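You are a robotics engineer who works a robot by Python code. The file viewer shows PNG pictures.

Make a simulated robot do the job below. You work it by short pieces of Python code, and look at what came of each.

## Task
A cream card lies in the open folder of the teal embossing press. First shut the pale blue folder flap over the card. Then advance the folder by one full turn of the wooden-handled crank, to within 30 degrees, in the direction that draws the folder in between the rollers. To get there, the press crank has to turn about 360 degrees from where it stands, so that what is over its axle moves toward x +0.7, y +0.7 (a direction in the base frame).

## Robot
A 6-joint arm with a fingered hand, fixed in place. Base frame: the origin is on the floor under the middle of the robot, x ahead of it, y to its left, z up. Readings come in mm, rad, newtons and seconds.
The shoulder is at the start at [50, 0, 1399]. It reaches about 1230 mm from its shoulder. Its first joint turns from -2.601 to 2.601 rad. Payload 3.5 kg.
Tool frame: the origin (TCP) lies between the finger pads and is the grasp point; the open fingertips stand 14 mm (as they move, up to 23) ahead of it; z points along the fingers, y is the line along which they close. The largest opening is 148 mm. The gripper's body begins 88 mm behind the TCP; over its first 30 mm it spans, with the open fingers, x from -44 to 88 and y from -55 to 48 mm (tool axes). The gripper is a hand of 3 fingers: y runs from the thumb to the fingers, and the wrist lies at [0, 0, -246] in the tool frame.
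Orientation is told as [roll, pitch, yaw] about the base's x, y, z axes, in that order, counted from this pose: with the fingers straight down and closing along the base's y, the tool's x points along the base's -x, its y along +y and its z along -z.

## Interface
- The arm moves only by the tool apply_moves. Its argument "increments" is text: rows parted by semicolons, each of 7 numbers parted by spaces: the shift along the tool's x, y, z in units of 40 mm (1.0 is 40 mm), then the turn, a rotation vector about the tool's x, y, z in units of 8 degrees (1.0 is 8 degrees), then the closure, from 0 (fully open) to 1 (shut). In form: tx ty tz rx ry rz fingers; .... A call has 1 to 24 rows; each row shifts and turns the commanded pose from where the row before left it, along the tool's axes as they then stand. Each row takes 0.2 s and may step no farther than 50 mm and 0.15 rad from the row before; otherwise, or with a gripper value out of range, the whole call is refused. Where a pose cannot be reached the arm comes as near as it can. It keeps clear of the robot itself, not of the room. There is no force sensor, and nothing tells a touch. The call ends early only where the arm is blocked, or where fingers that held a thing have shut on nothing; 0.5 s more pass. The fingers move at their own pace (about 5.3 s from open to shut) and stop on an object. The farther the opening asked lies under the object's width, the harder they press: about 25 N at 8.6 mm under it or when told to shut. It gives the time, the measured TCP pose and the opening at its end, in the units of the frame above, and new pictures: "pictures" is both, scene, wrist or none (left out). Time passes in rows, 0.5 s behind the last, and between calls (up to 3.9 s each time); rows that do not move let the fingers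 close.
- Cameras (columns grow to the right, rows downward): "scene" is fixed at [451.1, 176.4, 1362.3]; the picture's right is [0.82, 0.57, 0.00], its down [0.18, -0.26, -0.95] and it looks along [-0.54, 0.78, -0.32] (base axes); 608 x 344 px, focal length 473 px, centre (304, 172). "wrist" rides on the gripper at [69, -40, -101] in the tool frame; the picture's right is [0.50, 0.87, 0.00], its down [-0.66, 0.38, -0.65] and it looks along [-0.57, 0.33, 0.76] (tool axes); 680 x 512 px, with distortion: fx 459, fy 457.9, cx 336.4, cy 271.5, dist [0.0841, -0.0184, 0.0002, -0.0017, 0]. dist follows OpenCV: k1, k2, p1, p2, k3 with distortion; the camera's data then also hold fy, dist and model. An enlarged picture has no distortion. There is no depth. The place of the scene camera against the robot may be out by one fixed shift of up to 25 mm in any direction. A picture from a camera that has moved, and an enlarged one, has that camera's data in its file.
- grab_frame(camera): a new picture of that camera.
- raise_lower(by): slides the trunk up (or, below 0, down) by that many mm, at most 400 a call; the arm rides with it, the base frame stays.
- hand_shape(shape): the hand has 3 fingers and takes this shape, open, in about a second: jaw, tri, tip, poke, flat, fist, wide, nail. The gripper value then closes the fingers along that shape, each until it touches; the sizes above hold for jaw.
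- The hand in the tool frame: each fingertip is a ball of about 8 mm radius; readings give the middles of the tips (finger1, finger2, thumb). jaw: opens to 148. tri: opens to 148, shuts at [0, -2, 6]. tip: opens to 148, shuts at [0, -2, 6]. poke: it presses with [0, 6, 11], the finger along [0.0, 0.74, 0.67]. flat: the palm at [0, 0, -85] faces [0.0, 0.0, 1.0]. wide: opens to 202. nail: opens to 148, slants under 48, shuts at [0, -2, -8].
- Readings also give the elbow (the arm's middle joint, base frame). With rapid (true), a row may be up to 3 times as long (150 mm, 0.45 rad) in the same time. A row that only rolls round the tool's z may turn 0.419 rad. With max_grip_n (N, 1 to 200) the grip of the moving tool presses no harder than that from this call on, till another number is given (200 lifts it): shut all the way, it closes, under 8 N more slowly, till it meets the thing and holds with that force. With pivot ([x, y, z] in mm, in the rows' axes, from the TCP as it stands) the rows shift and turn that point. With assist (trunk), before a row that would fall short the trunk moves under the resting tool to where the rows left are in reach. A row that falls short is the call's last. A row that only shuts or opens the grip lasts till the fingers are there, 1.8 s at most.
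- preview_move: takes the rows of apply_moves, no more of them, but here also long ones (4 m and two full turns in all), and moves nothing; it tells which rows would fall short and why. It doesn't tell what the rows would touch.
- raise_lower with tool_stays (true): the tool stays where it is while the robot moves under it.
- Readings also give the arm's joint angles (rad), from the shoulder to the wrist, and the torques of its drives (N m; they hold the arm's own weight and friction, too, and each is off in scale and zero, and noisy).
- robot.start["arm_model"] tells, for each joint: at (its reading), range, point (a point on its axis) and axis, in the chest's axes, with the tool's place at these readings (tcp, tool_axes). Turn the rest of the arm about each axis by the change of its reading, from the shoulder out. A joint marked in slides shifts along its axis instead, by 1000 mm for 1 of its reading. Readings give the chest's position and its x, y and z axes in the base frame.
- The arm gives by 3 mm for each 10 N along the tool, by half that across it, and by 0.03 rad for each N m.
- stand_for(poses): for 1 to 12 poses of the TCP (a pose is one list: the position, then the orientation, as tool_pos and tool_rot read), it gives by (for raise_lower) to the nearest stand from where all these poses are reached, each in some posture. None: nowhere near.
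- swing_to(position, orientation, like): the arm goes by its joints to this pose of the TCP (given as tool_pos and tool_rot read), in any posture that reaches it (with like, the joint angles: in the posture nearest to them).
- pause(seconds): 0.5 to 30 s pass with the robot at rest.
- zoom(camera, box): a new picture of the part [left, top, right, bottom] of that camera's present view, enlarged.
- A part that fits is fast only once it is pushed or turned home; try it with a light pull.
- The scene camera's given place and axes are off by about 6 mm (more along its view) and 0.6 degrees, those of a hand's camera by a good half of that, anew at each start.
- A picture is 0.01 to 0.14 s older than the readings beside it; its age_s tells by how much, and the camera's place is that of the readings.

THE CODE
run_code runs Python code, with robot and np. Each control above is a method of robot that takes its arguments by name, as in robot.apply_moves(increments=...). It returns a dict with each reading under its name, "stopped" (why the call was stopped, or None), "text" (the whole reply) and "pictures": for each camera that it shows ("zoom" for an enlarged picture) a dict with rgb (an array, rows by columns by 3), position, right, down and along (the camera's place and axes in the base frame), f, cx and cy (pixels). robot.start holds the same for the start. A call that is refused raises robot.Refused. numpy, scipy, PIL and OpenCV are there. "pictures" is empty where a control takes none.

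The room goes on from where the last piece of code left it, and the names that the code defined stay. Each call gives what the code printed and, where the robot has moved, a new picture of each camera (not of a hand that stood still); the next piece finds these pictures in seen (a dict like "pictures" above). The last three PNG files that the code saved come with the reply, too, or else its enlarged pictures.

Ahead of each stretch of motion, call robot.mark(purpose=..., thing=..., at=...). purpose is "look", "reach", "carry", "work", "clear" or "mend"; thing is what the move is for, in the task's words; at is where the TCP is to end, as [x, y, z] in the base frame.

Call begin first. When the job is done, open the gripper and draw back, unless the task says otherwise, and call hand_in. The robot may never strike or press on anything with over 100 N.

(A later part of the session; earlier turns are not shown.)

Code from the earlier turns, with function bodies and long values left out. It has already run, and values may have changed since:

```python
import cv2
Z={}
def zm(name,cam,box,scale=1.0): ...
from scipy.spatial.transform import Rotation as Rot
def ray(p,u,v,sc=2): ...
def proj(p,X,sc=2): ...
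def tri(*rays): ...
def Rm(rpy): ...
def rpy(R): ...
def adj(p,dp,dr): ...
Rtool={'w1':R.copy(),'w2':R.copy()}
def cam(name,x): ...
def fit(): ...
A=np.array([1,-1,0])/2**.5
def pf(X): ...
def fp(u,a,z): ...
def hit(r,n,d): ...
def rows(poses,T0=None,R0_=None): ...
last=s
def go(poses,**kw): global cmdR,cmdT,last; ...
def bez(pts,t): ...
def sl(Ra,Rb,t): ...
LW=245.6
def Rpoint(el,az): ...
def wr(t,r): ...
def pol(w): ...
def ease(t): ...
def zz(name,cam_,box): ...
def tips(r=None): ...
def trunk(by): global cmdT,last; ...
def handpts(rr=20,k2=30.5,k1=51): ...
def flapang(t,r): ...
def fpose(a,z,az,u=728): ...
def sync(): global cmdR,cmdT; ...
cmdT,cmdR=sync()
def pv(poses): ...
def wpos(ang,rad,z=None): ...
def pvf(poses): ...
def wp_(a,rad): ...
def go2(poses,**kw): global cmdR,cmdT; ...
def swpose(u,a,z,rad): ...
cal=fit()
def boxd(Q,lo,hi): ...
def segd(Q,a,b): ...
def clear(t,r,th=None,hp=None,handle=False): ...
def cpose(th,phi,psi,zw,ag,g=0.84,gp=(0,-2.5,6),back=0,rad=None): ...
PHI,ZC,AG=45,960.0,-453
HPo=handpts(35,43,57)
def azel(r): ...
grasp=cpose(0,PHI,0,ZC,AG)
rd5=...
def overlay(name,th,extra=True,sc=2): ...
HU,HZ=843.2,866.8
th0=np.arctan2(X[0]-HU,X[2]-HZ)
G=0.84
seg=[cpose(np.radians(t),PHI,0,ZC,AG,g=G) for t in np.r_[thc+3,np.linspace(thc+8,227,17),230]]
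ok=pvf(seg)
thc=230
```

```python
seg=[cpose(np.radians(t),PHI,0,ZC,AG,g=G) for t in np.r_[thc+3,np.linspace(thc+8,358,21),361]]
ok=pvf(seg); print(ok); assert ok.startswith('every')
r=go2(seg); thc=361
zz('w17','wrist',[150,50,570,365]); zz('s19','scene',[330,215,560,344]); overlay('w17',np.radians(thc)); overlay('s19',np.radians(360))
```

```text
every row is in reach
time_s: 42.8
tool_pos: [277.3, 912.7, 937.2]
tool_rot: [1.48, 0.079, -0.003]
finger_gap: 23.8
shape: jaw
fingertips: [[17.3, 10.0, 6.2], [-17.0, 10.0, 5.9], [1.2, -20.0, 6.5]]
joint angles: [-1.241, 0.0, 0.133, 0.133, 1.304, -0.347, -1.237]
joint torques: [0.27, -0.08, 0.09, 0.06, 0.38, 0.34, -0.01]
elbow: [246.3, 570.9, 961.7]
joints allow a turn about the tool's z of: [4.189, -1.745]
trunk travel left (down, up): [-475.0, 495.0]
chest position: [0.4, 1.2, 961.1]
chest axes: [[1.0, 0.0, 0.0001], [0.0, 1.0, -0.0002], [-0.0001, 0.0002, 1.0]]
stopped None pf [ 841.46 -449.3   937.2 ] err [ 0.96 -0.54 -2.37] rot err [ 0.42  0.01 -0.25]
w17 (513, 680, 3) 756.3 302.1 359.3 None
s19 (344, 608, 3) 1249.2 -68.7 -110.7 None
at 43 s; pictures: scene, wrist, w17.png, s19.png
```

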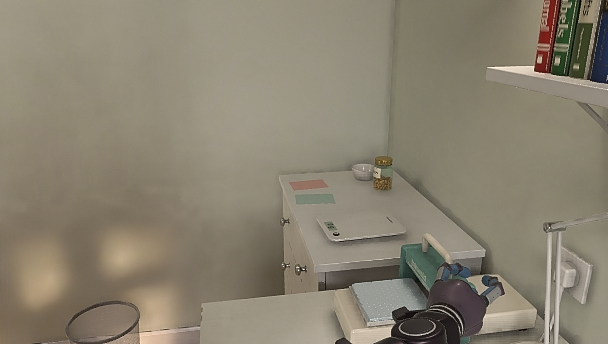

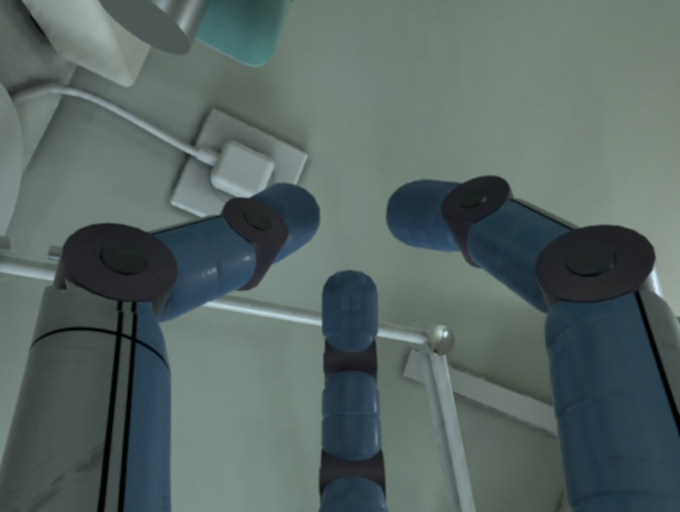

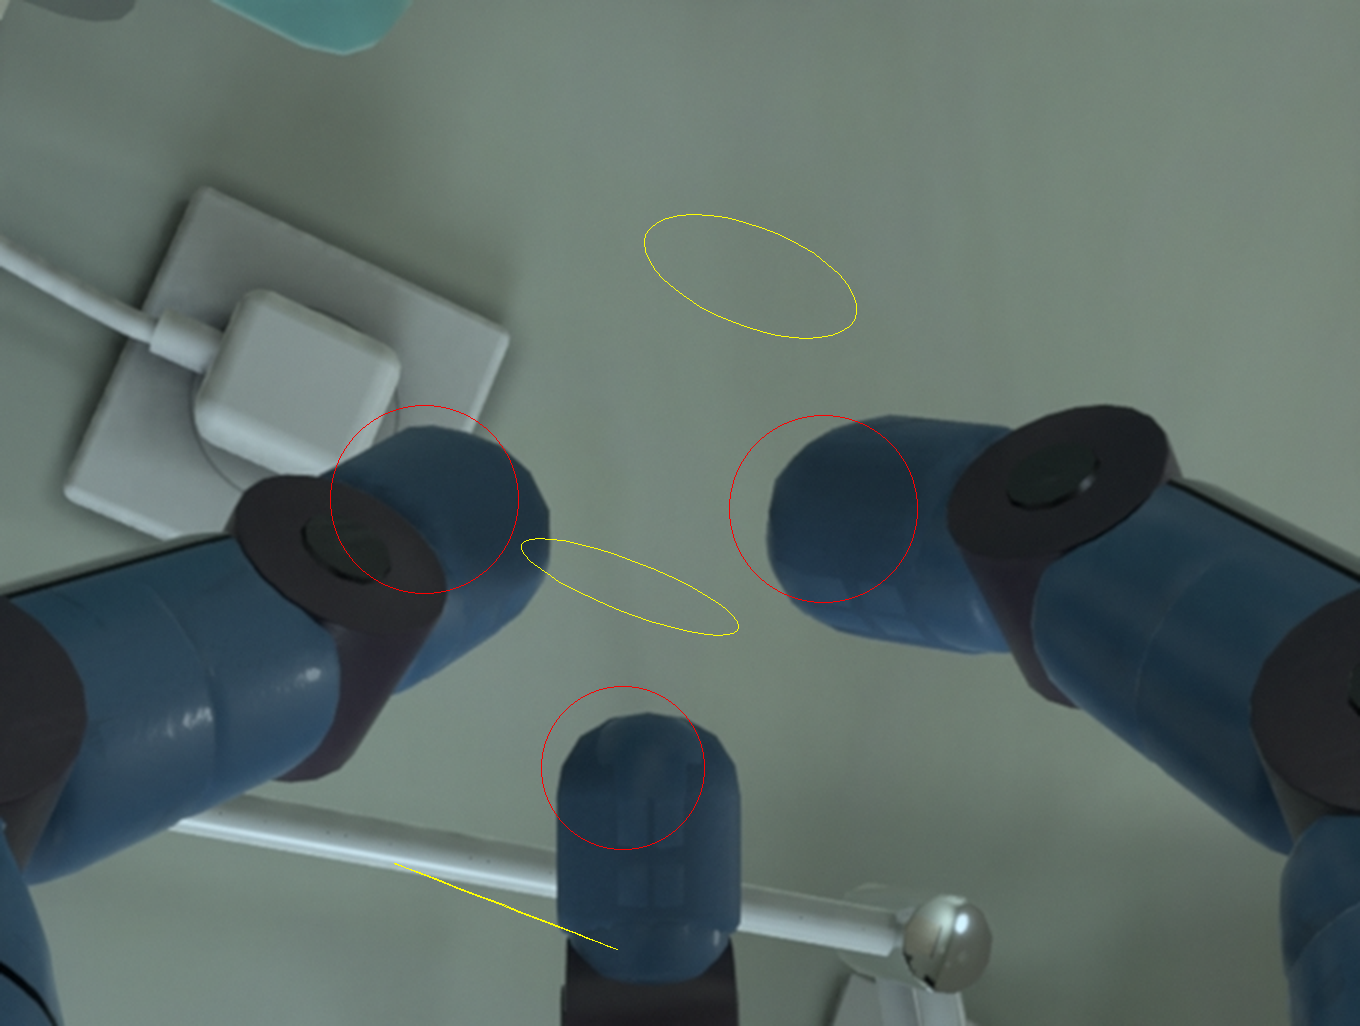

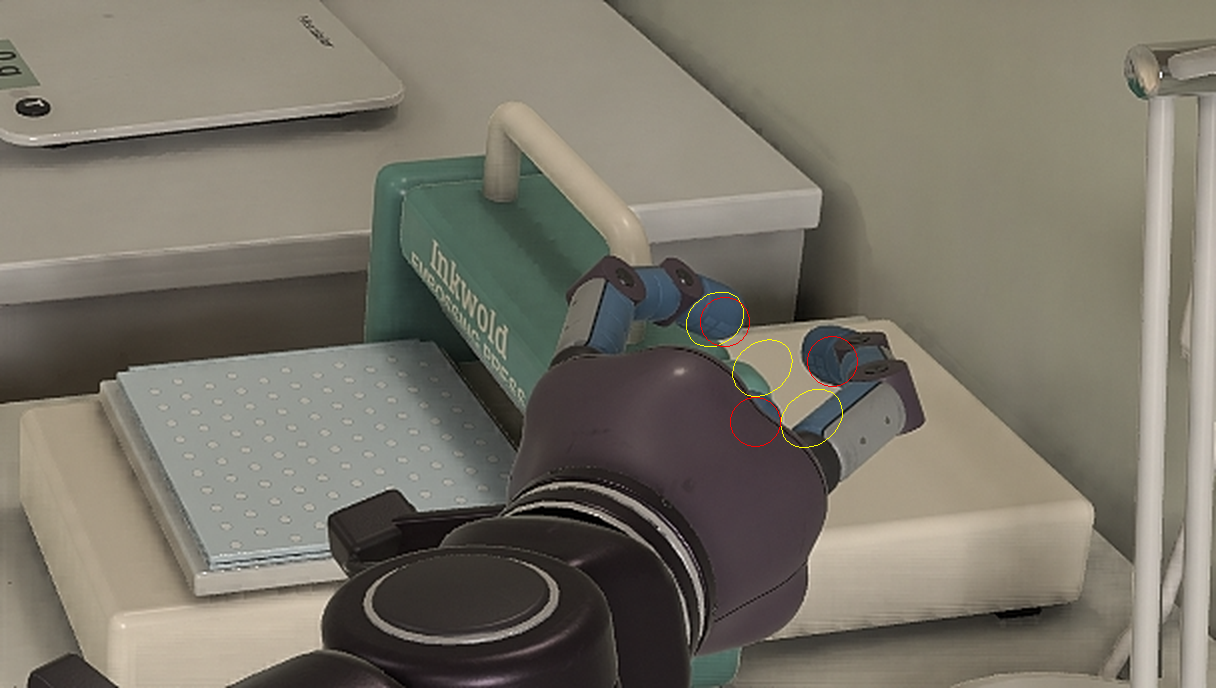

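```python
def shift(a,b,box=(95,185,190,225)):
    ga=cv2.cvtColor(Z[a]['rgb'],cv2.COLOR_RGB2GRAY).astype(np.float32); gb=cv2.cvtColor(Z[b]['rgb'],cv2.COLOR_RGB2GRAY).astype(np.float32)
    M=np.array([[1,0,box[0]+1],[0,1,box[1]]],np.float32)
    cv2.findTransformECC(ga[box[1]:box[3],box[0]:box[2]],gb,M,cv2.MOTION_TRANSLATION); return M[:,2]-box[:2]
print('shift px',shift('s18','s19')*2)
for n,uv in(('s12',(299,519)),('s17',(176,556)),('s18',(208,555))): print(n,pf(hit(ray(cam(n,cal),*uv),A,-536.5)))
def gpt(psi,de=0):
    # handle axis point (tool frame) for roll psi: circumcentre of the tips seen along the handle
    ph=np.radians(PHI); an=np.radians(np.array([30,150,-90])+psi); rr=20.
    pts=np.c_[-rr*np.cos(an)*np.cos(ph),rr*np.sin(an)]
    c_=np.linalg.solve(2*(pts[1:]-pts[0]),(pts[1:]**2).sum(1)-(pts[0]**2).sum()); c_[0]+=de
    v=np.array([-c_[0]*np.cos(ph),c_[1],4.5+c_[0]*np.sin(ph)])
    return Rot.from_euler('z',-psi,degrees=True).apply(v)
AG2=-450
def cp2(t,g,back=0,psi=None):
    if psi is None: psi=np.interp(t,[238,360],[35,80])
    return cpose(np.radians(t),PHI,psi,ZC,AG2,g=g,gp=gpt(psi,np.interp(psi,[35,60],[-1.5,0])),back=back)
m={}
for t in np.arange(235,362,5):
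    p_=cp2(t,G)
    for k,v in clear(p_[0],p_[1],np.radians(t)).items(): m[k]=min(m.get(k,999),round(v))
print(m)
ap=[]
for f in np.linspace(0,1,11)[1:]:
    e=0.4*f+0.6*ease(f); t=361+(250-361)*e
    ap.append(cp2(t,0.66,back=32*min(1,e*1.5),psi=35*e))
    print(round(t),pf(ap[-1][0]),{k:round(v) for k,v in clear(ap[-1][0],ap[-1][1],np.radians(240),HPo,True).items() if v<60})
for t,b in((247,24),(243,14),(240,6),(240,0)):
    p_=cp2(t,.66,b,35); print(t,b,{k:round(v) for k,v in clear(p_[0],p_[1],np.radians(240),HPo,True).items() if v<60})
print(pvf(ap),max(np.linalg.norm(Rot.from_matrix(a[1].T@b[1]).as_rotvec()) for a,b in zip(ap,ap[1:])))
```

```text
shift px [ 1.58 -0.22]
s12 [ 658.81 -536.5   827.84]
s17 [ 675.07 -536.5   830.26]
s18 [ 686.95 -536.5   829.16]
{'table': 41, 'lbase': 88, 'pole': 100, 'punch': 22, 'press': 39, 'crank': 13}
355 [ 835.74 -444.09  938.93] {'press': 45, 'crank': 38, 'handle': 37}
345 [ 824.92 -439.98  936.78] {'press': 48, 'crank': 42, 'handle': 34}
333 [ 812.08 -434.84  931.39] {'punch': 55, 'press': 52, 'crank': 47, 'handle': 34}
320 [ 799.1  -429.    921.89] {'punch': 49, 'press': 59, 'crank': 51, 'handle': 34}
306 [ 787.9  -422.82  908.45] {'punch': 40, 'crank': 53, 'handle': 27}
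291 [ 779.95 -416.64  892.38] {'punch': 32, 'crank': 54, 'handle': 19}
278 [ 775.83 -414.82  875.72] {'punch': 23, 'crank': 52, 'handle': 15}
266 [ 775.11 -414.82  860.63] {'punch': 13, 'crank': 51, 'handle': 14}
256 [ 776.52 -414.82  848.81] {'table': 60, 'punch': 5, 'crank': 49, 'handle': 13}
250 [ 778.43 -414.82  841.27] {'table': 50, 'punch': 2, 'crank': 48, 'handle': 13}
247 24 {'table': 46, 'punch': 5, 'press': 59, 'crank': 41, 'handle': 12}
243 14 {'table': 41, 'punch': 12, 'press': 48, 'crank': 30, 'handle': 12}
240 6 {'table': 38, 'punch': 18, 'press': 40, 'crank': 22, 'handle': 12}
240 0 {'table': 38, 'punch': 23, 'press': 34, 'crank': 16, 'handle': 10}
every row is in reach 0.16771955288781956
at 43 s; pictures: scene, wrist
```

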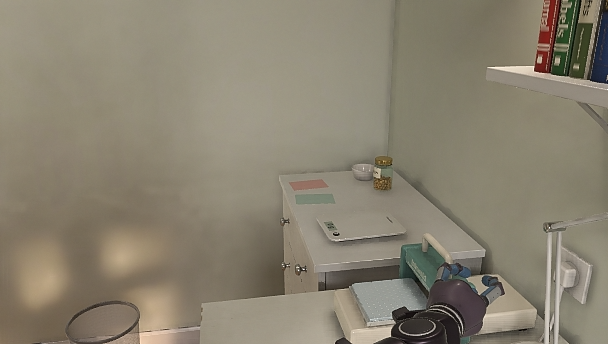

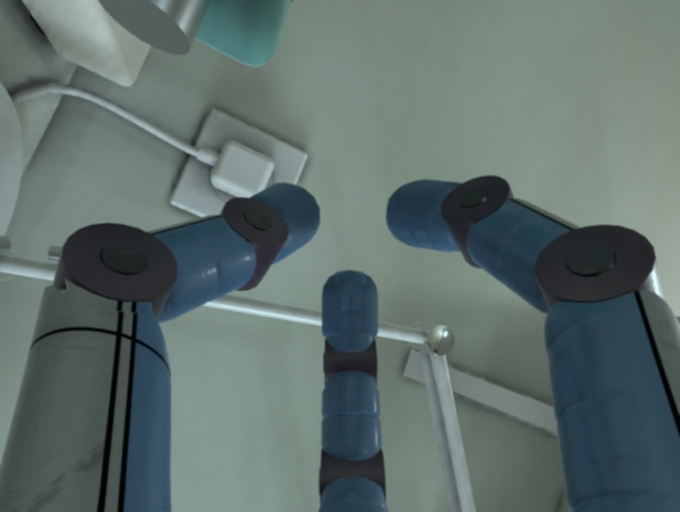

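```python
for t in (290,280,270,262,255,248,242,238,234):
    print(t,[(b,)+tuple(round(clear(*cp2(t,.66,b,35)[:2],np.radians(234),HPo,True)[k]) for k in('punch','handle')) for b in (0,5,10,15,20,25)])
```

```text
290 [(0, 45, 32), (5, 42, 32), (10, 39, 32), (15, 36, 32), (20, 34, 32), (25, 32, 32)]
280 [(0, 39, 19), (5, 36, 19), (10, 32, 20), (15, 29, 22), (20, 27, 25), (25, 24, 27)]
270 [(0, 34, 5), (5, 30, 5), (10, 26, 7), (15, 23, 11), (20, 19, 14), (25, 17, 19)]
262 [(0, 30, -5), (5, 26, -3), (10, 22, 1), (15, 18, 6), (20, 14, 10), (25, 11, 15)]
255 [(0, 28, -8), (5, 24, -5), (10, 19, 0), (15, 15, 5), (20, 11, 10), (25, 7, 15)]
248 [(0, 26, -5), (5, 22, -3), (10, 18, 1), (15, 13, 6), (20, 9, 11), (25, 5, 15)]
242 [(0, 24, 1), (5, 20, 3), (10, 16, 5), (15, 11, 9), (20, 7, 13), (25, 2, 14)]
238 [(0, 23, 5), (5, 19, 7), (10, 14, 9), (15, 11, 12), (20, 7, 13), (25, 2, 13)]
234 [(0, 22, 10), (5, 18, 12), (10, 13, 12), (15, 9, 12), (20, 6, 12), (25, 1, 12)]
at 43 s; pictures: none, as the robot has not moved
```

```python
PHI=50
for t in (290,280,270,262,255,248,242,238,234):
    print(t,[(b,)+tuple(round(clear(*cp2(t,.66,b,35)[:2],np.radians(234),HPo,True)[k]) for k in('punch','handle')) for b in (0,5,10,15,20,25)])
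ap=[];pr=cmdR;mr=0
for f in np.linspace(0,1,14)[1:]:
    e=0.4*f+0.6*ease(f); t=361+(246-361)*e; psi=35*e
    ap.append(cpose(np.radians(t),45+5*e,psi,ZC,AG+(AG2-AG)*e,g=0.66,gp=np.array([0,-2.5,6])*(1-e)+e*gpt(35,-1.5),back=23*min(1,e*1.3)))
    mr=max(mr,np.linalg.norm(Rot.from_matrix(pr.T@ap[-1][1]).as_rotvec())); pr=ap[-1][1]
    print(round(t),pf(ap[-1][0]),{k:round(v) for k,v in clear(ap[-1][0],ap[-1][1],np.radians(234),HPo,True).items() if v<60})
print(mr,pvf(ap))
```

```text
290 [(0, 49, 29), (5, 46, 29), (10, 43, 29), (15, 40, 29), (20, 37, 29), (25, 35, 29)]
280 [(0, 44, 20), (5, 40, 21), (10, 37, 22), (15, 33, 23), (20, 30, 23), (25, 28, 23)]
270 [(0, 39, 6), (5, 35, 7), (10, 31, 10), (15, 27, 13), (20, 24, 17), (25, 21, 19)]
262 [(0, 35, -4), (5, 31, -1), (10, 27, 3), (15, 23, 8), (20, 19, 13), (25, 15, 17)]
255 [(0, 33, -8), (5, 28, -3), (10, 24, 2), (15, 20, 7), (20, 15, 12), (25, 11, 15)]
248 [(0, 31, -5), (5, 27, -2), (10, 22, 3), (15, 17, 8), (20, 13, 13), (25, 8, 13)]
242 [(0, 31, 0), (5, 26, 3), (10, 21, 6), (15, 17, 10), (20, 12, 12), (25, 8, 12)]
238 [(0, 30, 5), (5, 25, 7), (10, 21, 10), (15, 16, 12), (20, 11, 12), (25, 6, 12)]
234 [(0, 29, 9), (5, 24, 11), (10, 20, 11), (15, 15, 11), (20, 10, 11), (25, 6, 11)]
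356 [ 835.08 -447.45  939.36] {'press': 42, 'crank': 36, 'handle': 42}
350 [ 827.33 -445.58  938.23] {'press': 43, 'crank': 38, 'handle': 40}
341 [ 817.93 -443.23  935.47] {'press': 44, 'crank': 41, 'handle': 39}
331 [ 807.69 -440.51  930.45] {'punch': 58, 'press': 47, 'crank': 45, 'handle': 40}
321 [ 797.58 -437.54  922.85] {'punch': 54, 'press': 52, 'crank': 47, 'handle': 41}
309 [ 788.6  -434.42  912.72] {'punch': 49, 'press': 58, 'crank': 48, 'handle': 37}
298 [ 781.54 -431.25  900.57] {'punch': 44, 'press': 58, 'crank': 48, 'handle': 30}
286 [ 776.91 -428.16  887.23] {'punch': 38, 'press': 58, 'crank': 46, 'handle': 24}
276 [ 774.79 -425.23  873.75] {'punch': 30, 'press': 58, 'crank': 45, 'handle': 20}
266 [ 774.85 -424.28  861.16] {'punch': 21, 'press': 58, 'crank': 44, 'handle': 17}
257 [ 776.44 -424.2   850.34] {'punch': 15, 'press': 58, 'crank': 42, 'handle': 15}
251 [ 778.71 -424.14  841.9 ] {'table': 54, 'punch': 11, 'press': 57, 'crank': 40, 'handle': 14}
246 [ 780.79 -424.11  836.22] {'table': 47, 'punch': 10, 'press': 57, 'crank': 39, 'handle': 13}
0.1241787516699191 every row is in reach
at 43 s; pictures: scene, wrist
```

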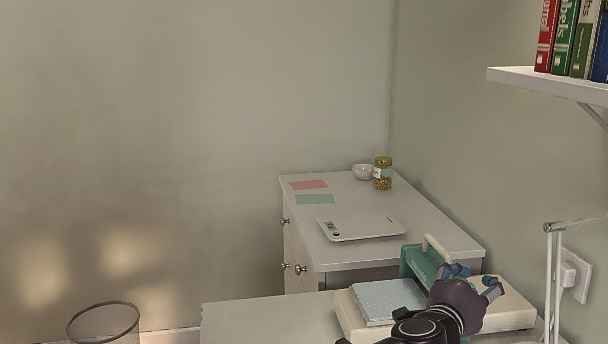

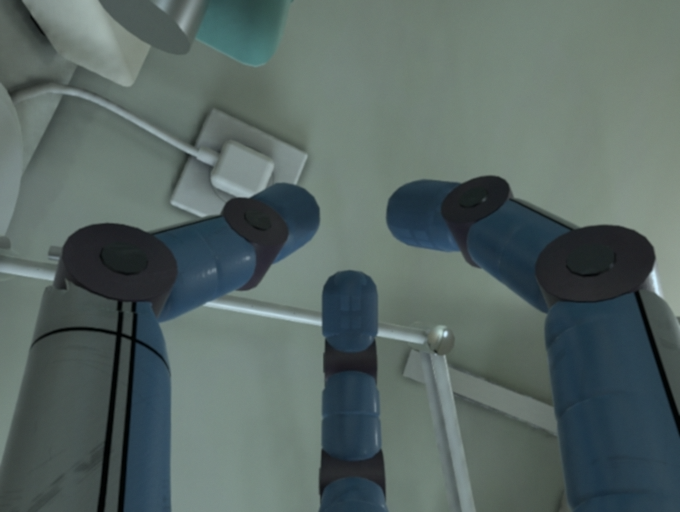

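```python
ap=[];pr=cmdR;mr=0;m={}
for t,b in((356,1),(348,2.5),(338,5),(327,7.5),(315,10),(303,12.5),(291,15),(280,17),(269,18),(259,18),(250,18),(243,16),(238,11),(235,5),(233.5,0)):
    e=min(1,(361-t)/(361-246))
    ap.append(cpose(np.radians(t),45+5*e,35*e,ZC,AG+(AG2-AG)*e,g=0.66,gp=np.array([0,-2.5,6])*(1-e)+e*gpt(35,-1.5),back=b))
    mr=max(mr,np.linalg.norm(Rot.from_matrix(pr.T@ap[-1][1]).as_rotvec())); pr=ap[-1][1]
    for k,v in clear(ap[-1][0],ap[-1][1],np.radians(234),HPo,True).items(): m[k]=min(m.get(k,999),round(v))
ok=pvf(ap); print(mr,m,ok); assert ok.startswith('every') and mr<0.149 and min(m.values())>=8
robot.mark(purpose='mend',thing='wooden-handled crank',at=[float(v) for v in ap[-1][0]])
r=go2(ap); thc=233.5
zz('w18','wrist',[150,50,570,365]); zz('s20','scene',[330,215,560,344]); overlay('w18',np.radians(thc))
```

```text
0.12924071496603434 {'table': 32, 'lbase': 76, 'pole': 85, 'punch': 15, 'press': 32, 'crank': 15, 'handle': 9} every row is in reach
time_s: 46.1
tool_pos: [240.9, 873.6, 822.7]
tool_rot: [0.485, 0.888, -0.874]
finger_gap: 50.4
shape: jaw
fingertips: [[29.1, 16.9, 6.2], [-29.4, 16.8, 5.5], [0.3, -33.3, 5.5]]
joint angles: [-1.265, 0.0, 0.133, 0.133, 0.531, -0.703, 0.553]
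joint torques: [-0.23, -0.07, -0.51, 0.06, 0.27, 0.63, 0.05]
elbow: [229.4, 576.0, 960.8]
joints allow a turn about the tool's z of: [2.443, -3.491]
trunk travel left (down, up): [-475.0, 495.0]
chest position: [-1.5, 1.0, 959.3]
chest axes: [[1.0, 0.0, 0.0001], [0.0, 1.0, -0.0002], [-0.0001, 0.0002, 1.0]]
stopped None pf [ 788.07 -447.39  822.7 ] err [-0.15 -0.28 -0.27] rot err [-0.02 -0.02 -0.09]
w18 (513, 680, 3) 756.3 302.1 359.3 None
s20 (344, 608, 3) 1249.2 -68.7 -110.7 None
at 46 s; pictures: scene, wrist, s20.png, w18.png
```

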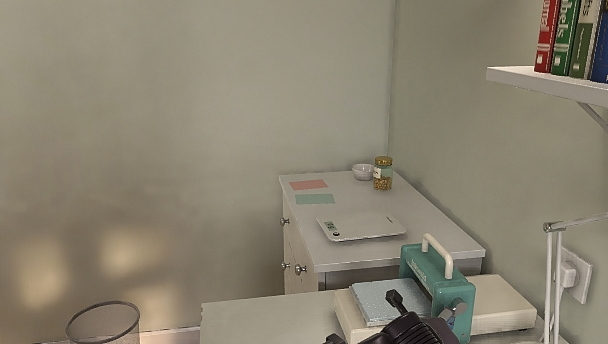

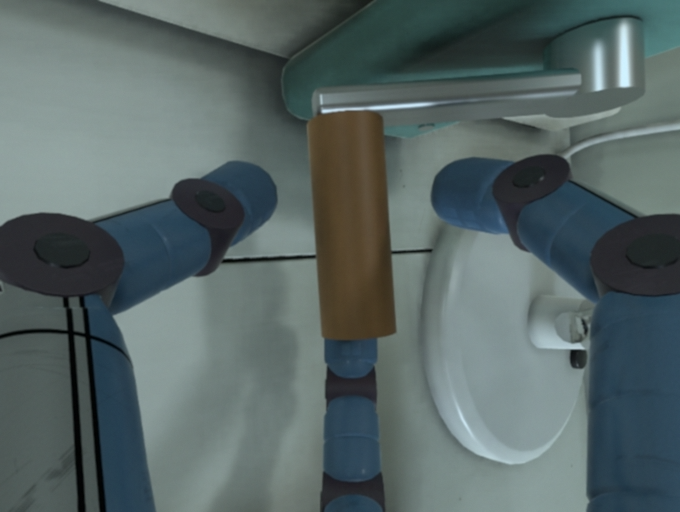

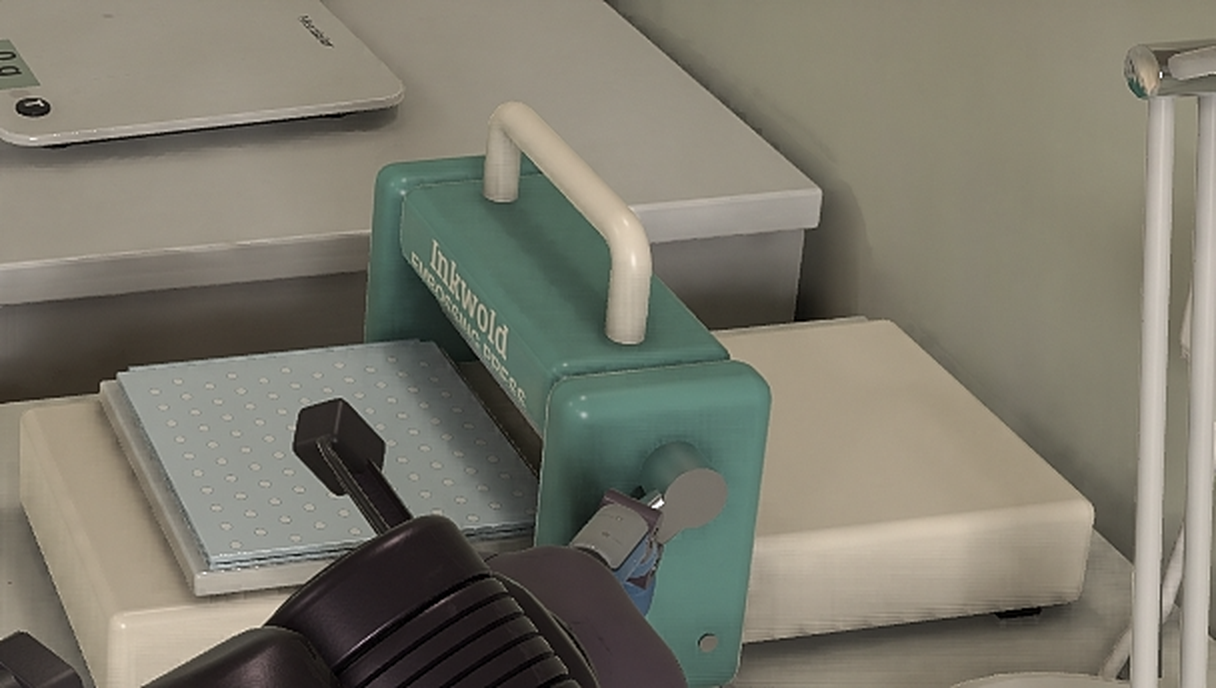

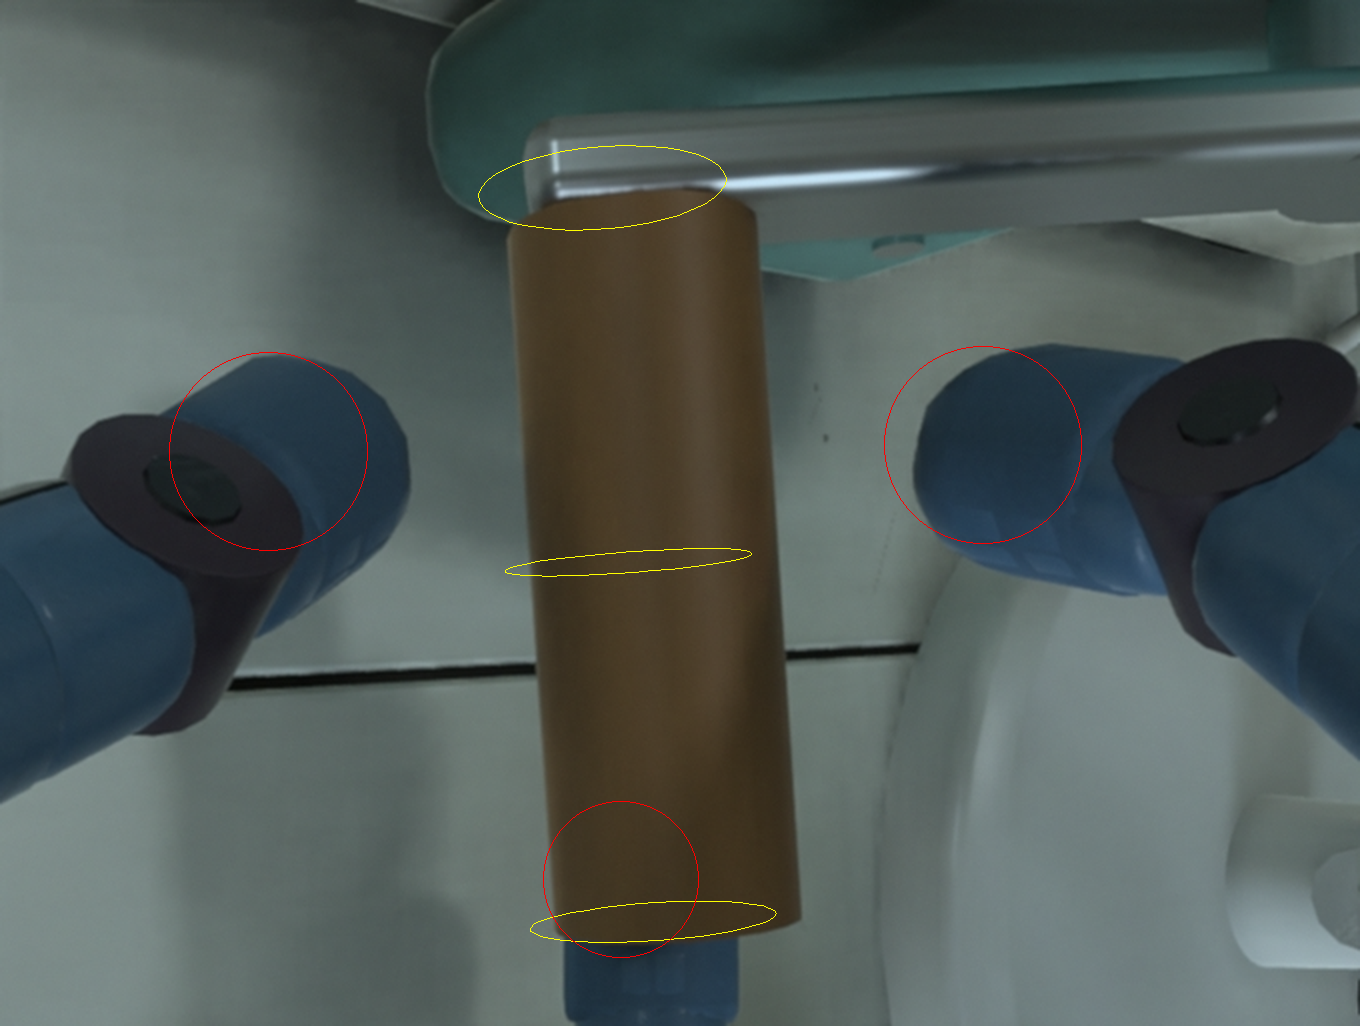

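```python
def handle_in_tool(name,e1,e2,rad=10.75):
    # two silhouette lines (pairs of pixels) -> axis point and direction in the tool frame, with the nominal mount
    p=dict(Z[name]); ref=cam('w11',cal); Rt=Rtool['w11']; Tt=np.array(rd5['tool_pos'])
    p['position']=Rt.T@(ref['position']-Tt)
    for k in('right','down','along'): p[k]=Rt.T@ref[k]
    ns=[]
    for e in(e1,e2):
        n=np.cross(ray(p,*e[0])[1],ray(p,*e[1])[1]); ns.append(n/np.linalg.norm(n))
    mid=ray(p,*(np.array(e1[0])+e2[1])/2)[1]; ns=[n*np.sign(n@mid) for n in ns]
    return p,ns
for name,e1,e2,phi,psi in(('w14',((626,258),(383,875)),((846,340),(613,965)),45,0),('w15',((624,256),(376,868)),((836,340),(606,957)),45,0),('w16',((624,257),(379,857)),((835,340),(606,946)),45,0),('w18',((507,236),(555,930)),((756,217),(801,919)),50,35)):
    p,ns=handle_in_tool(name,e1,e2); ph=np.radians(phi); Rz=Rot.from_euler('z',-psi,degrees=True).as_matrix()
    d=Rz@[np.sin(ph),0,np.cos(ph)]; e_=Rz@[-np.cos(ph),0,np.sin(ph)]; l_=Rz@[0,1,0]
    X=np.linalg.solve(np.array(ns+[d]),[10.75+ns[0]@p['position'],10.75+ns[1]@p['position'],4]); print(name,round(X@e_,1),round(X@l_,1))
print('nominal',gpt(35,-1.5)@e_,gpt(35,-1.5)@l_)
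```

```text
w14 4.9 -2.5
w15 7.0 -2.5
w16 8.1 -2.3
w18 0.8 1.3
nominal -2.4619433555790473 0.7594062515751709
at 46 s; pictures: none, as the robot has not moved
```

```python
G=0.835
def psif(t): return np.interp(t,[245,355],[35,80])
seg=[(cmdT.copy(),cmdR.copy(),G)]+[cp2(t,G,psi=psif(t)) for t in np.r_[236,np.linspace(241,302,11),305]]
ok=pvf(seg); print(ok); assert ok.startswith('every')
fin=cp2(361,G,psi=80)
print([min(clear(*cp2(t,G,psi=psif(t))[:2],np.radians(t)).values()) for t in range(235,362,14)])
robot.mark(purpose='work',thing='wooden-handled crank',at=[float(v) for v in fin[0]])
r=go2(seg); thc=305
zz('w19','wrist',[150,50,570,365]); zz('s21','scene',[330,215,560,344])
```

```text
every row is in reach
[18.70330361179719, 18.34066798128493, 17.126561349646924, 16.018811370283142, 15.044950767716891, 14.229278900983026, 13.522615699179703, 12.965485890885251, 12.557656311516372, 12.305770860818438]
time_s: 50.1
tool_pos: [240.8, 872.8, 902.7]
tool_rot: [0.947, 1.158, -0.648]
finger_gap: 30.0
shape: jaw
fingertips: [[17.5, 10.6, 5.5], [-13.4, 11.0, 4.0], [0.6, -16.6, 1.8]]
joint angles: [-1.302, 0.0, 0.108, 0.108, 0.702, -0.309, 0.503]
joint torques: [-7.01, -0.08, -6.2, -6.78, 1.31, 1.47, 0.08]
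elbow: [196.8, 535.3, 961.6]
joints allow a turn about the tool's z of: [2.443, -3.491]
trunk travel left (down, up): [-475.0, 495.0]
chest position: [0.8, 1.8, 961.2]
chest axes: [[1.0, -0.0003, -0.0008], [0.0003, 1.0, -0.0015], [0.0008, 0.0015, 1.0]]
stopped None pf [ 787.43 -446.89  902.7 ] err [ 5.44  0.22 -2.3 ] rot err [ 0.2  -0.58 -0.23]
w19 (513, 680, 3) 756.3 302.1 359.3 None
s21 (344, 608, 3) 1249.2 -68.7 -110.7 None
at 50 s; pictures: scene, wrist, w19.png, s21.png
```

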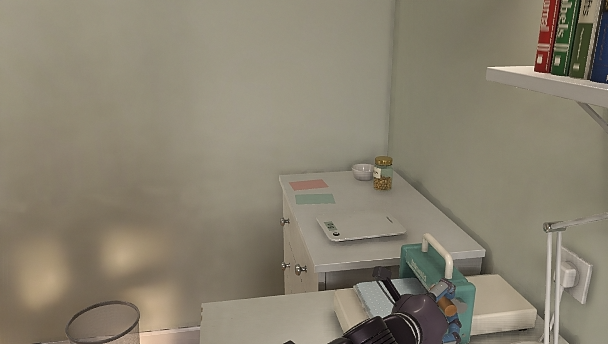

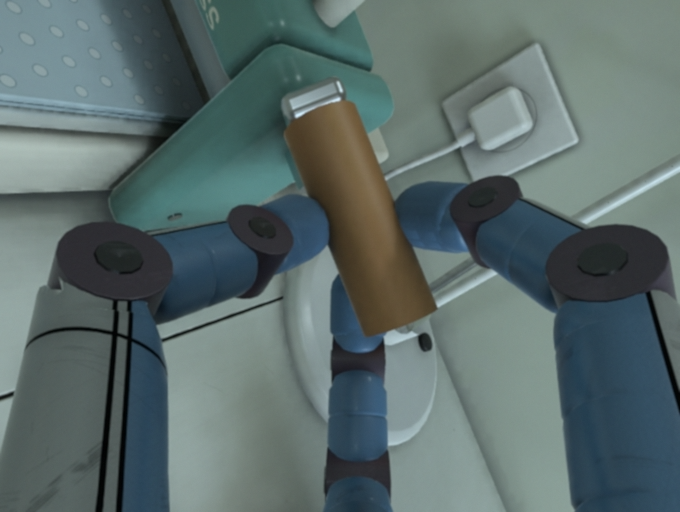

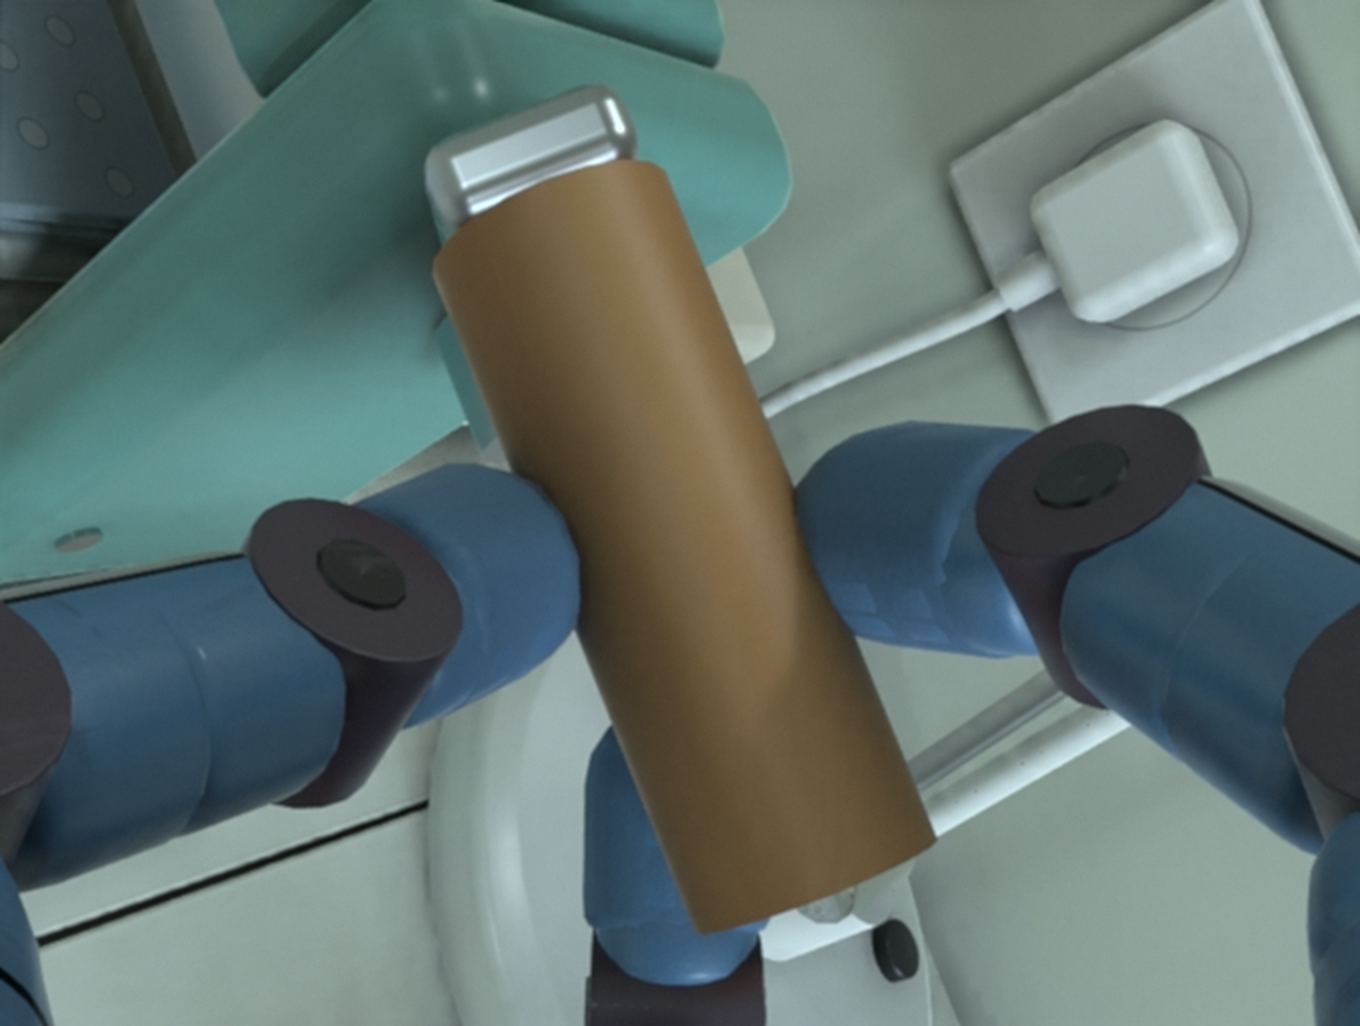

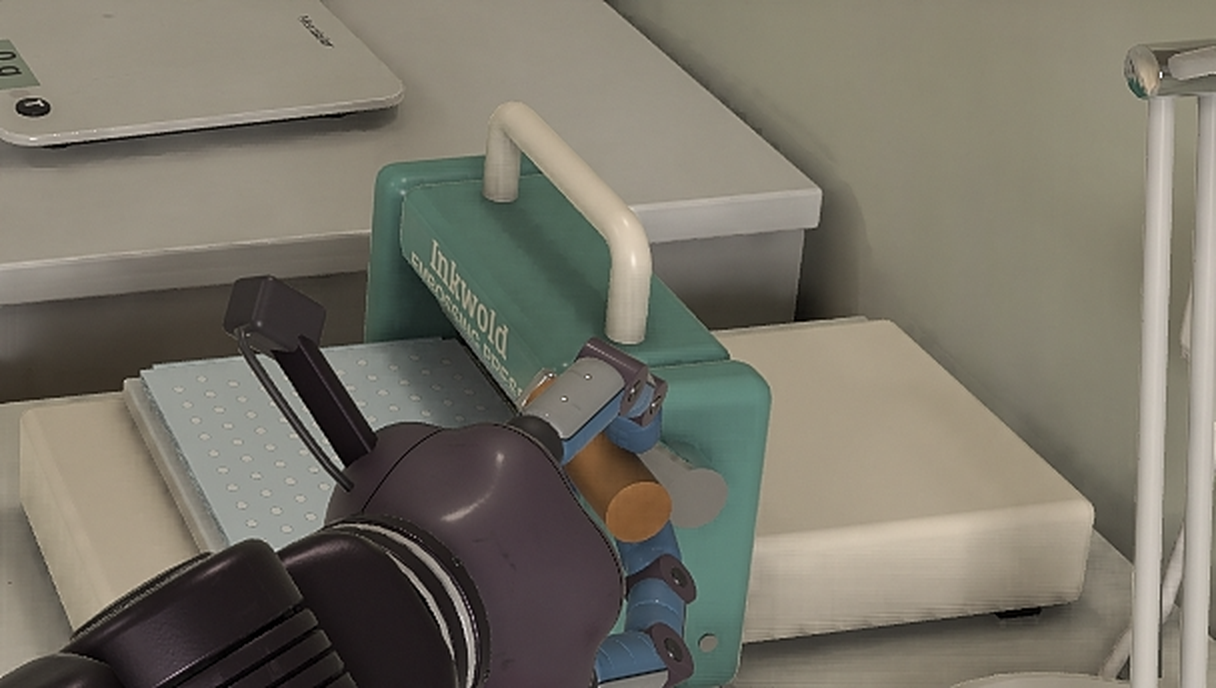

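```python
def crank_angle(name,uv):
    X=pf(hit(ray(cam(name,cal),*uv),A,-424.5)); return np.degrees(np.arctan2(X[0]-HU,X[2]-HZ)),X
print(crank_angle('s21',(639,511)),'start',crank_angle('s2',(692,374)))
p,ns=handle_in_tool('w19',((435,272),(700,934)),((668,178),(937,841))); ph=np.radians(50); Rz=Rot.from_euler('z',-psif(305),degrees=True).as_matrix()
d=Rz@[np.sin(ph),0,np.cos(ph)]; e_=Rz@[-np.cos(ph),0,np.sin(ph)]; l_=Rz@[0,1,0]
X=np.linalg.solve(np.array(ns+[d]),[10.75+ns[0]@p['position'],10.75+ns[1]@p['position'],4]); print(X@e_,X@l_,gpt(psif(305))@e_,gpt(psif(305))@l_)
def cp3(t,g,back=0,de=-3): return cpose(np.radians(t),PHI,psif(t),ZC,AG2,g=g,gp=gpt(psif(t),de),back=back)
seg=[cp3(t,G,de=-3*min(1,(t-305)/8)) for t in np.r_[308,np.linspace(313,358,9),361]]
ok=pvf(seg); print(ok); assert ok.startswith('every')
r=go2(seg); thc=361
zz('w20','wrist',[150,50,570,365]); zz('s22','scene',[330,215,560,344])
```

```text
(np.float64(-51.853375222197236), array([ 787.82, -424.5 ,  910.29])) start (np.float64(-0.18991962362251685), array([ 842.97, -424.5 ,  936.87]))
0.33536723042760713 6.622150332188379 3.3385710941594455 2.933289485686536
every row is in reach
time_s: 52.9
tool_pos: [278.3, 907.7, 935.7]
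tool_rot: [0.708, 1.434, -0.944]
finger_gap: 29.0
shape: jaw
fingertips: [[15.4, 4.5, 2.0], [-16.6, 7.9, 4.2], [0.1, -13.6, 2.2]]
joint angles: [-1.269, 0.0, 0.127, 0.127, 1.126, -0.241, 0.346]
joint torques: [-0.27, -0.08, 2.9, 2.86, 0.17, 0.69, -0.06]
elbow: [229.4, 569.4, 961.9]
joints allow a turn about the tool's z of: [2.618, -3.316]
trunk travel left (down, up): [-475.0, 495.0]
chest position: [-0.5, -0.2, 961.5]
chest axes: [[1.0, -0.0003, 0.0001], [0.0003, 1.0, 0.0], [-0.0001, 0.0, 1.0]]
stopped None pf [ 838.63 -445.05  935.7 ] err [-1.24  2.05 -0.  ] rot err [-0.13 -0.28  0.12]
w20 (513, 680, 3) 756.3 302.1 359.3 None
s22 (344, 608, 3) 1249.2 -68.7 -110.7 None
at 53 s; pictures: scene, wrist, w20.png, s22.png
```

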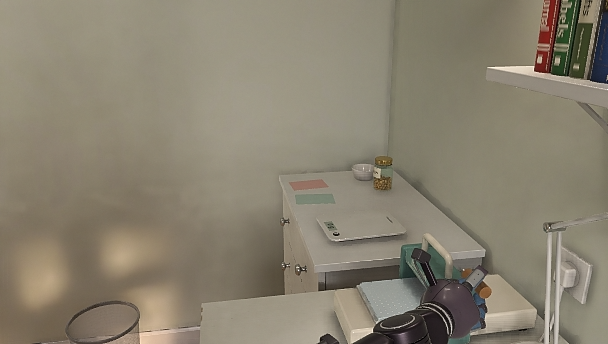

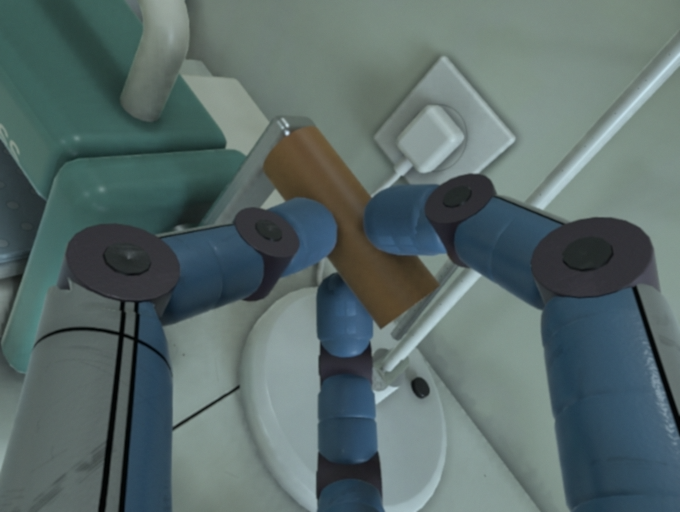

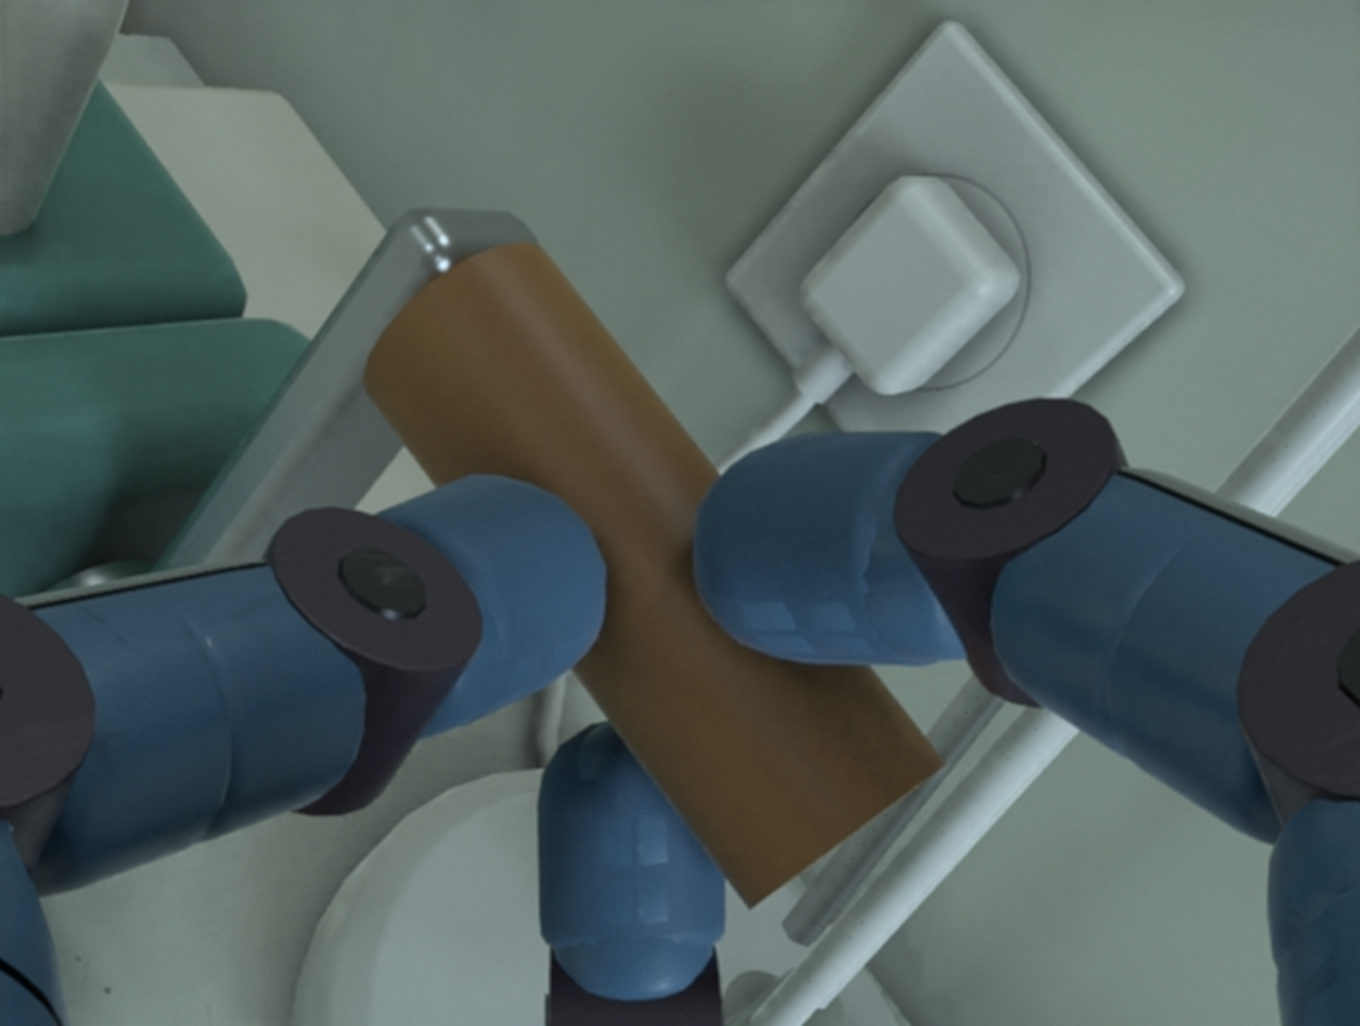

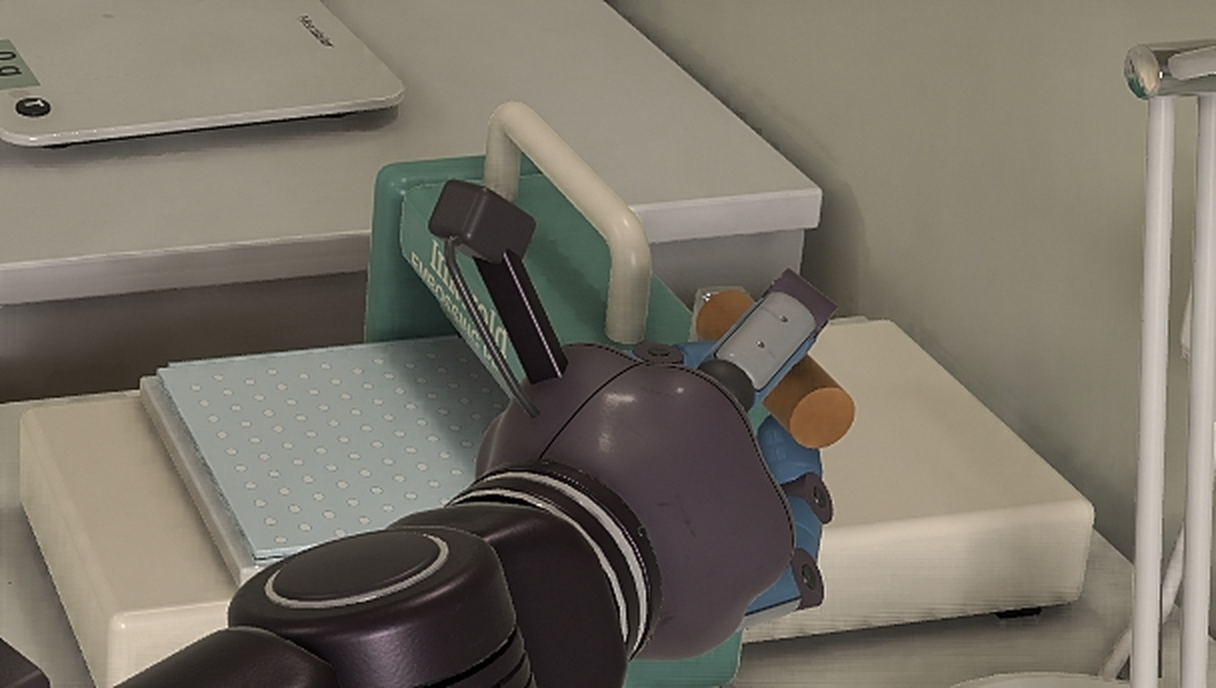

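```python
print(crank_angle('s22',(823,418)))
azc,elc=azel(cmdR); rollc=Rot.from_matrix(Rpoint(elc,azc).T@cmdR).as_rotvec()[2]
ZW=wr(cmdT,cmdR)[2]; q0=pf(cmdT); q1=np.array([725,-358,968.])
out=[(cmdT.copy(),cmdR.copy(),0.72)]; m={}
N=16
for i,f in enumerate(np.linspace(0,1,N+1)[1:]):
    e=0.6*f+0.4*ease(f); q=q0+(q1-q0)*np.array([e,e,e*e])
    out.append((fp(*q),Rpoint(np.arcsin((ZW-q[2])/LW),azc)@Rot.from_euler('z',rollc).as_matrix(),0.0))
    rr=min(82,30+3.3*(i+1)); hp=handpts(rr,np.interp(rr,[20,35,82],[30,43,82]),np.interp(rr,[20,35,82],[51,57,68]))
    for k,v in clear(out[-1][0],out[-1][1],np.radians(3),hp,True).items(): m[k]=min(m.get(k,999),round(v))
ok=pvf(out); print(m,ok); assert ok.startswith('every') and min(m.values())>4
robot.mark(purpose='clear',thing='wooden-handled crank',at=[float(v) for v in out[-1][0]])
r=go2(out)
zz('s23','scene',[330,215,560,344]); zz('s24','scene',[420,255,530,325])
```

```text
(np.float64(2.8574551193965103), array([ 846.69, -424.5 ,  936.75]))
{'table': 123, 'lbase': 120, 'pole': 97, 'punch': 34, 'press': 36, 'crank': 15, 'handle': 10} every row is in reach
time_s: 57.6
tool_pos: [259.4, 767.6, 965.7]
tool_rot: [1.903, 1.473, 0.245]
finger_gap: 146.9
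shape: jaw
fingertips: [[70.4, 40.7, 5.9], [-70.9, 40.6, 5.9], [-0.2, -82.4, 5.3]]
joint angles: [-1.223, 0.0, 0.058, 0.058, 1.693, -0.265, -0.209]
joint torques: [0.45, -0.06, -0.03, 0.14, 0.33, -0.22, -0.01]
elbow: [205.3, 427.4, 958.0]
joints allow a turn about the tool's z of: [3.142, -2.793]
trunk travel left (down, up): [-475.0, 495.0]
chest position: [0.5, -0.0, 958.8]
chest axes: [[1.0, 0.0, 0.0], [0.0, 1.0, -0.0001], [0.0, 0.0001, 1.0]]
stopped None pf [ 726.2  -359.35  965.7 ] err [ 1.2  -1.35 -2.3 ] rot err [-0.14 -0.06 -0.09]
s23 (344, 608, 3) 1249.2 -68.7 -110.7 None
s24 (344, 608, 3) 2322.3 -536.3 -407.9 None
at 58 s; pictures: scene, wrist, s23.png, s24.png
```

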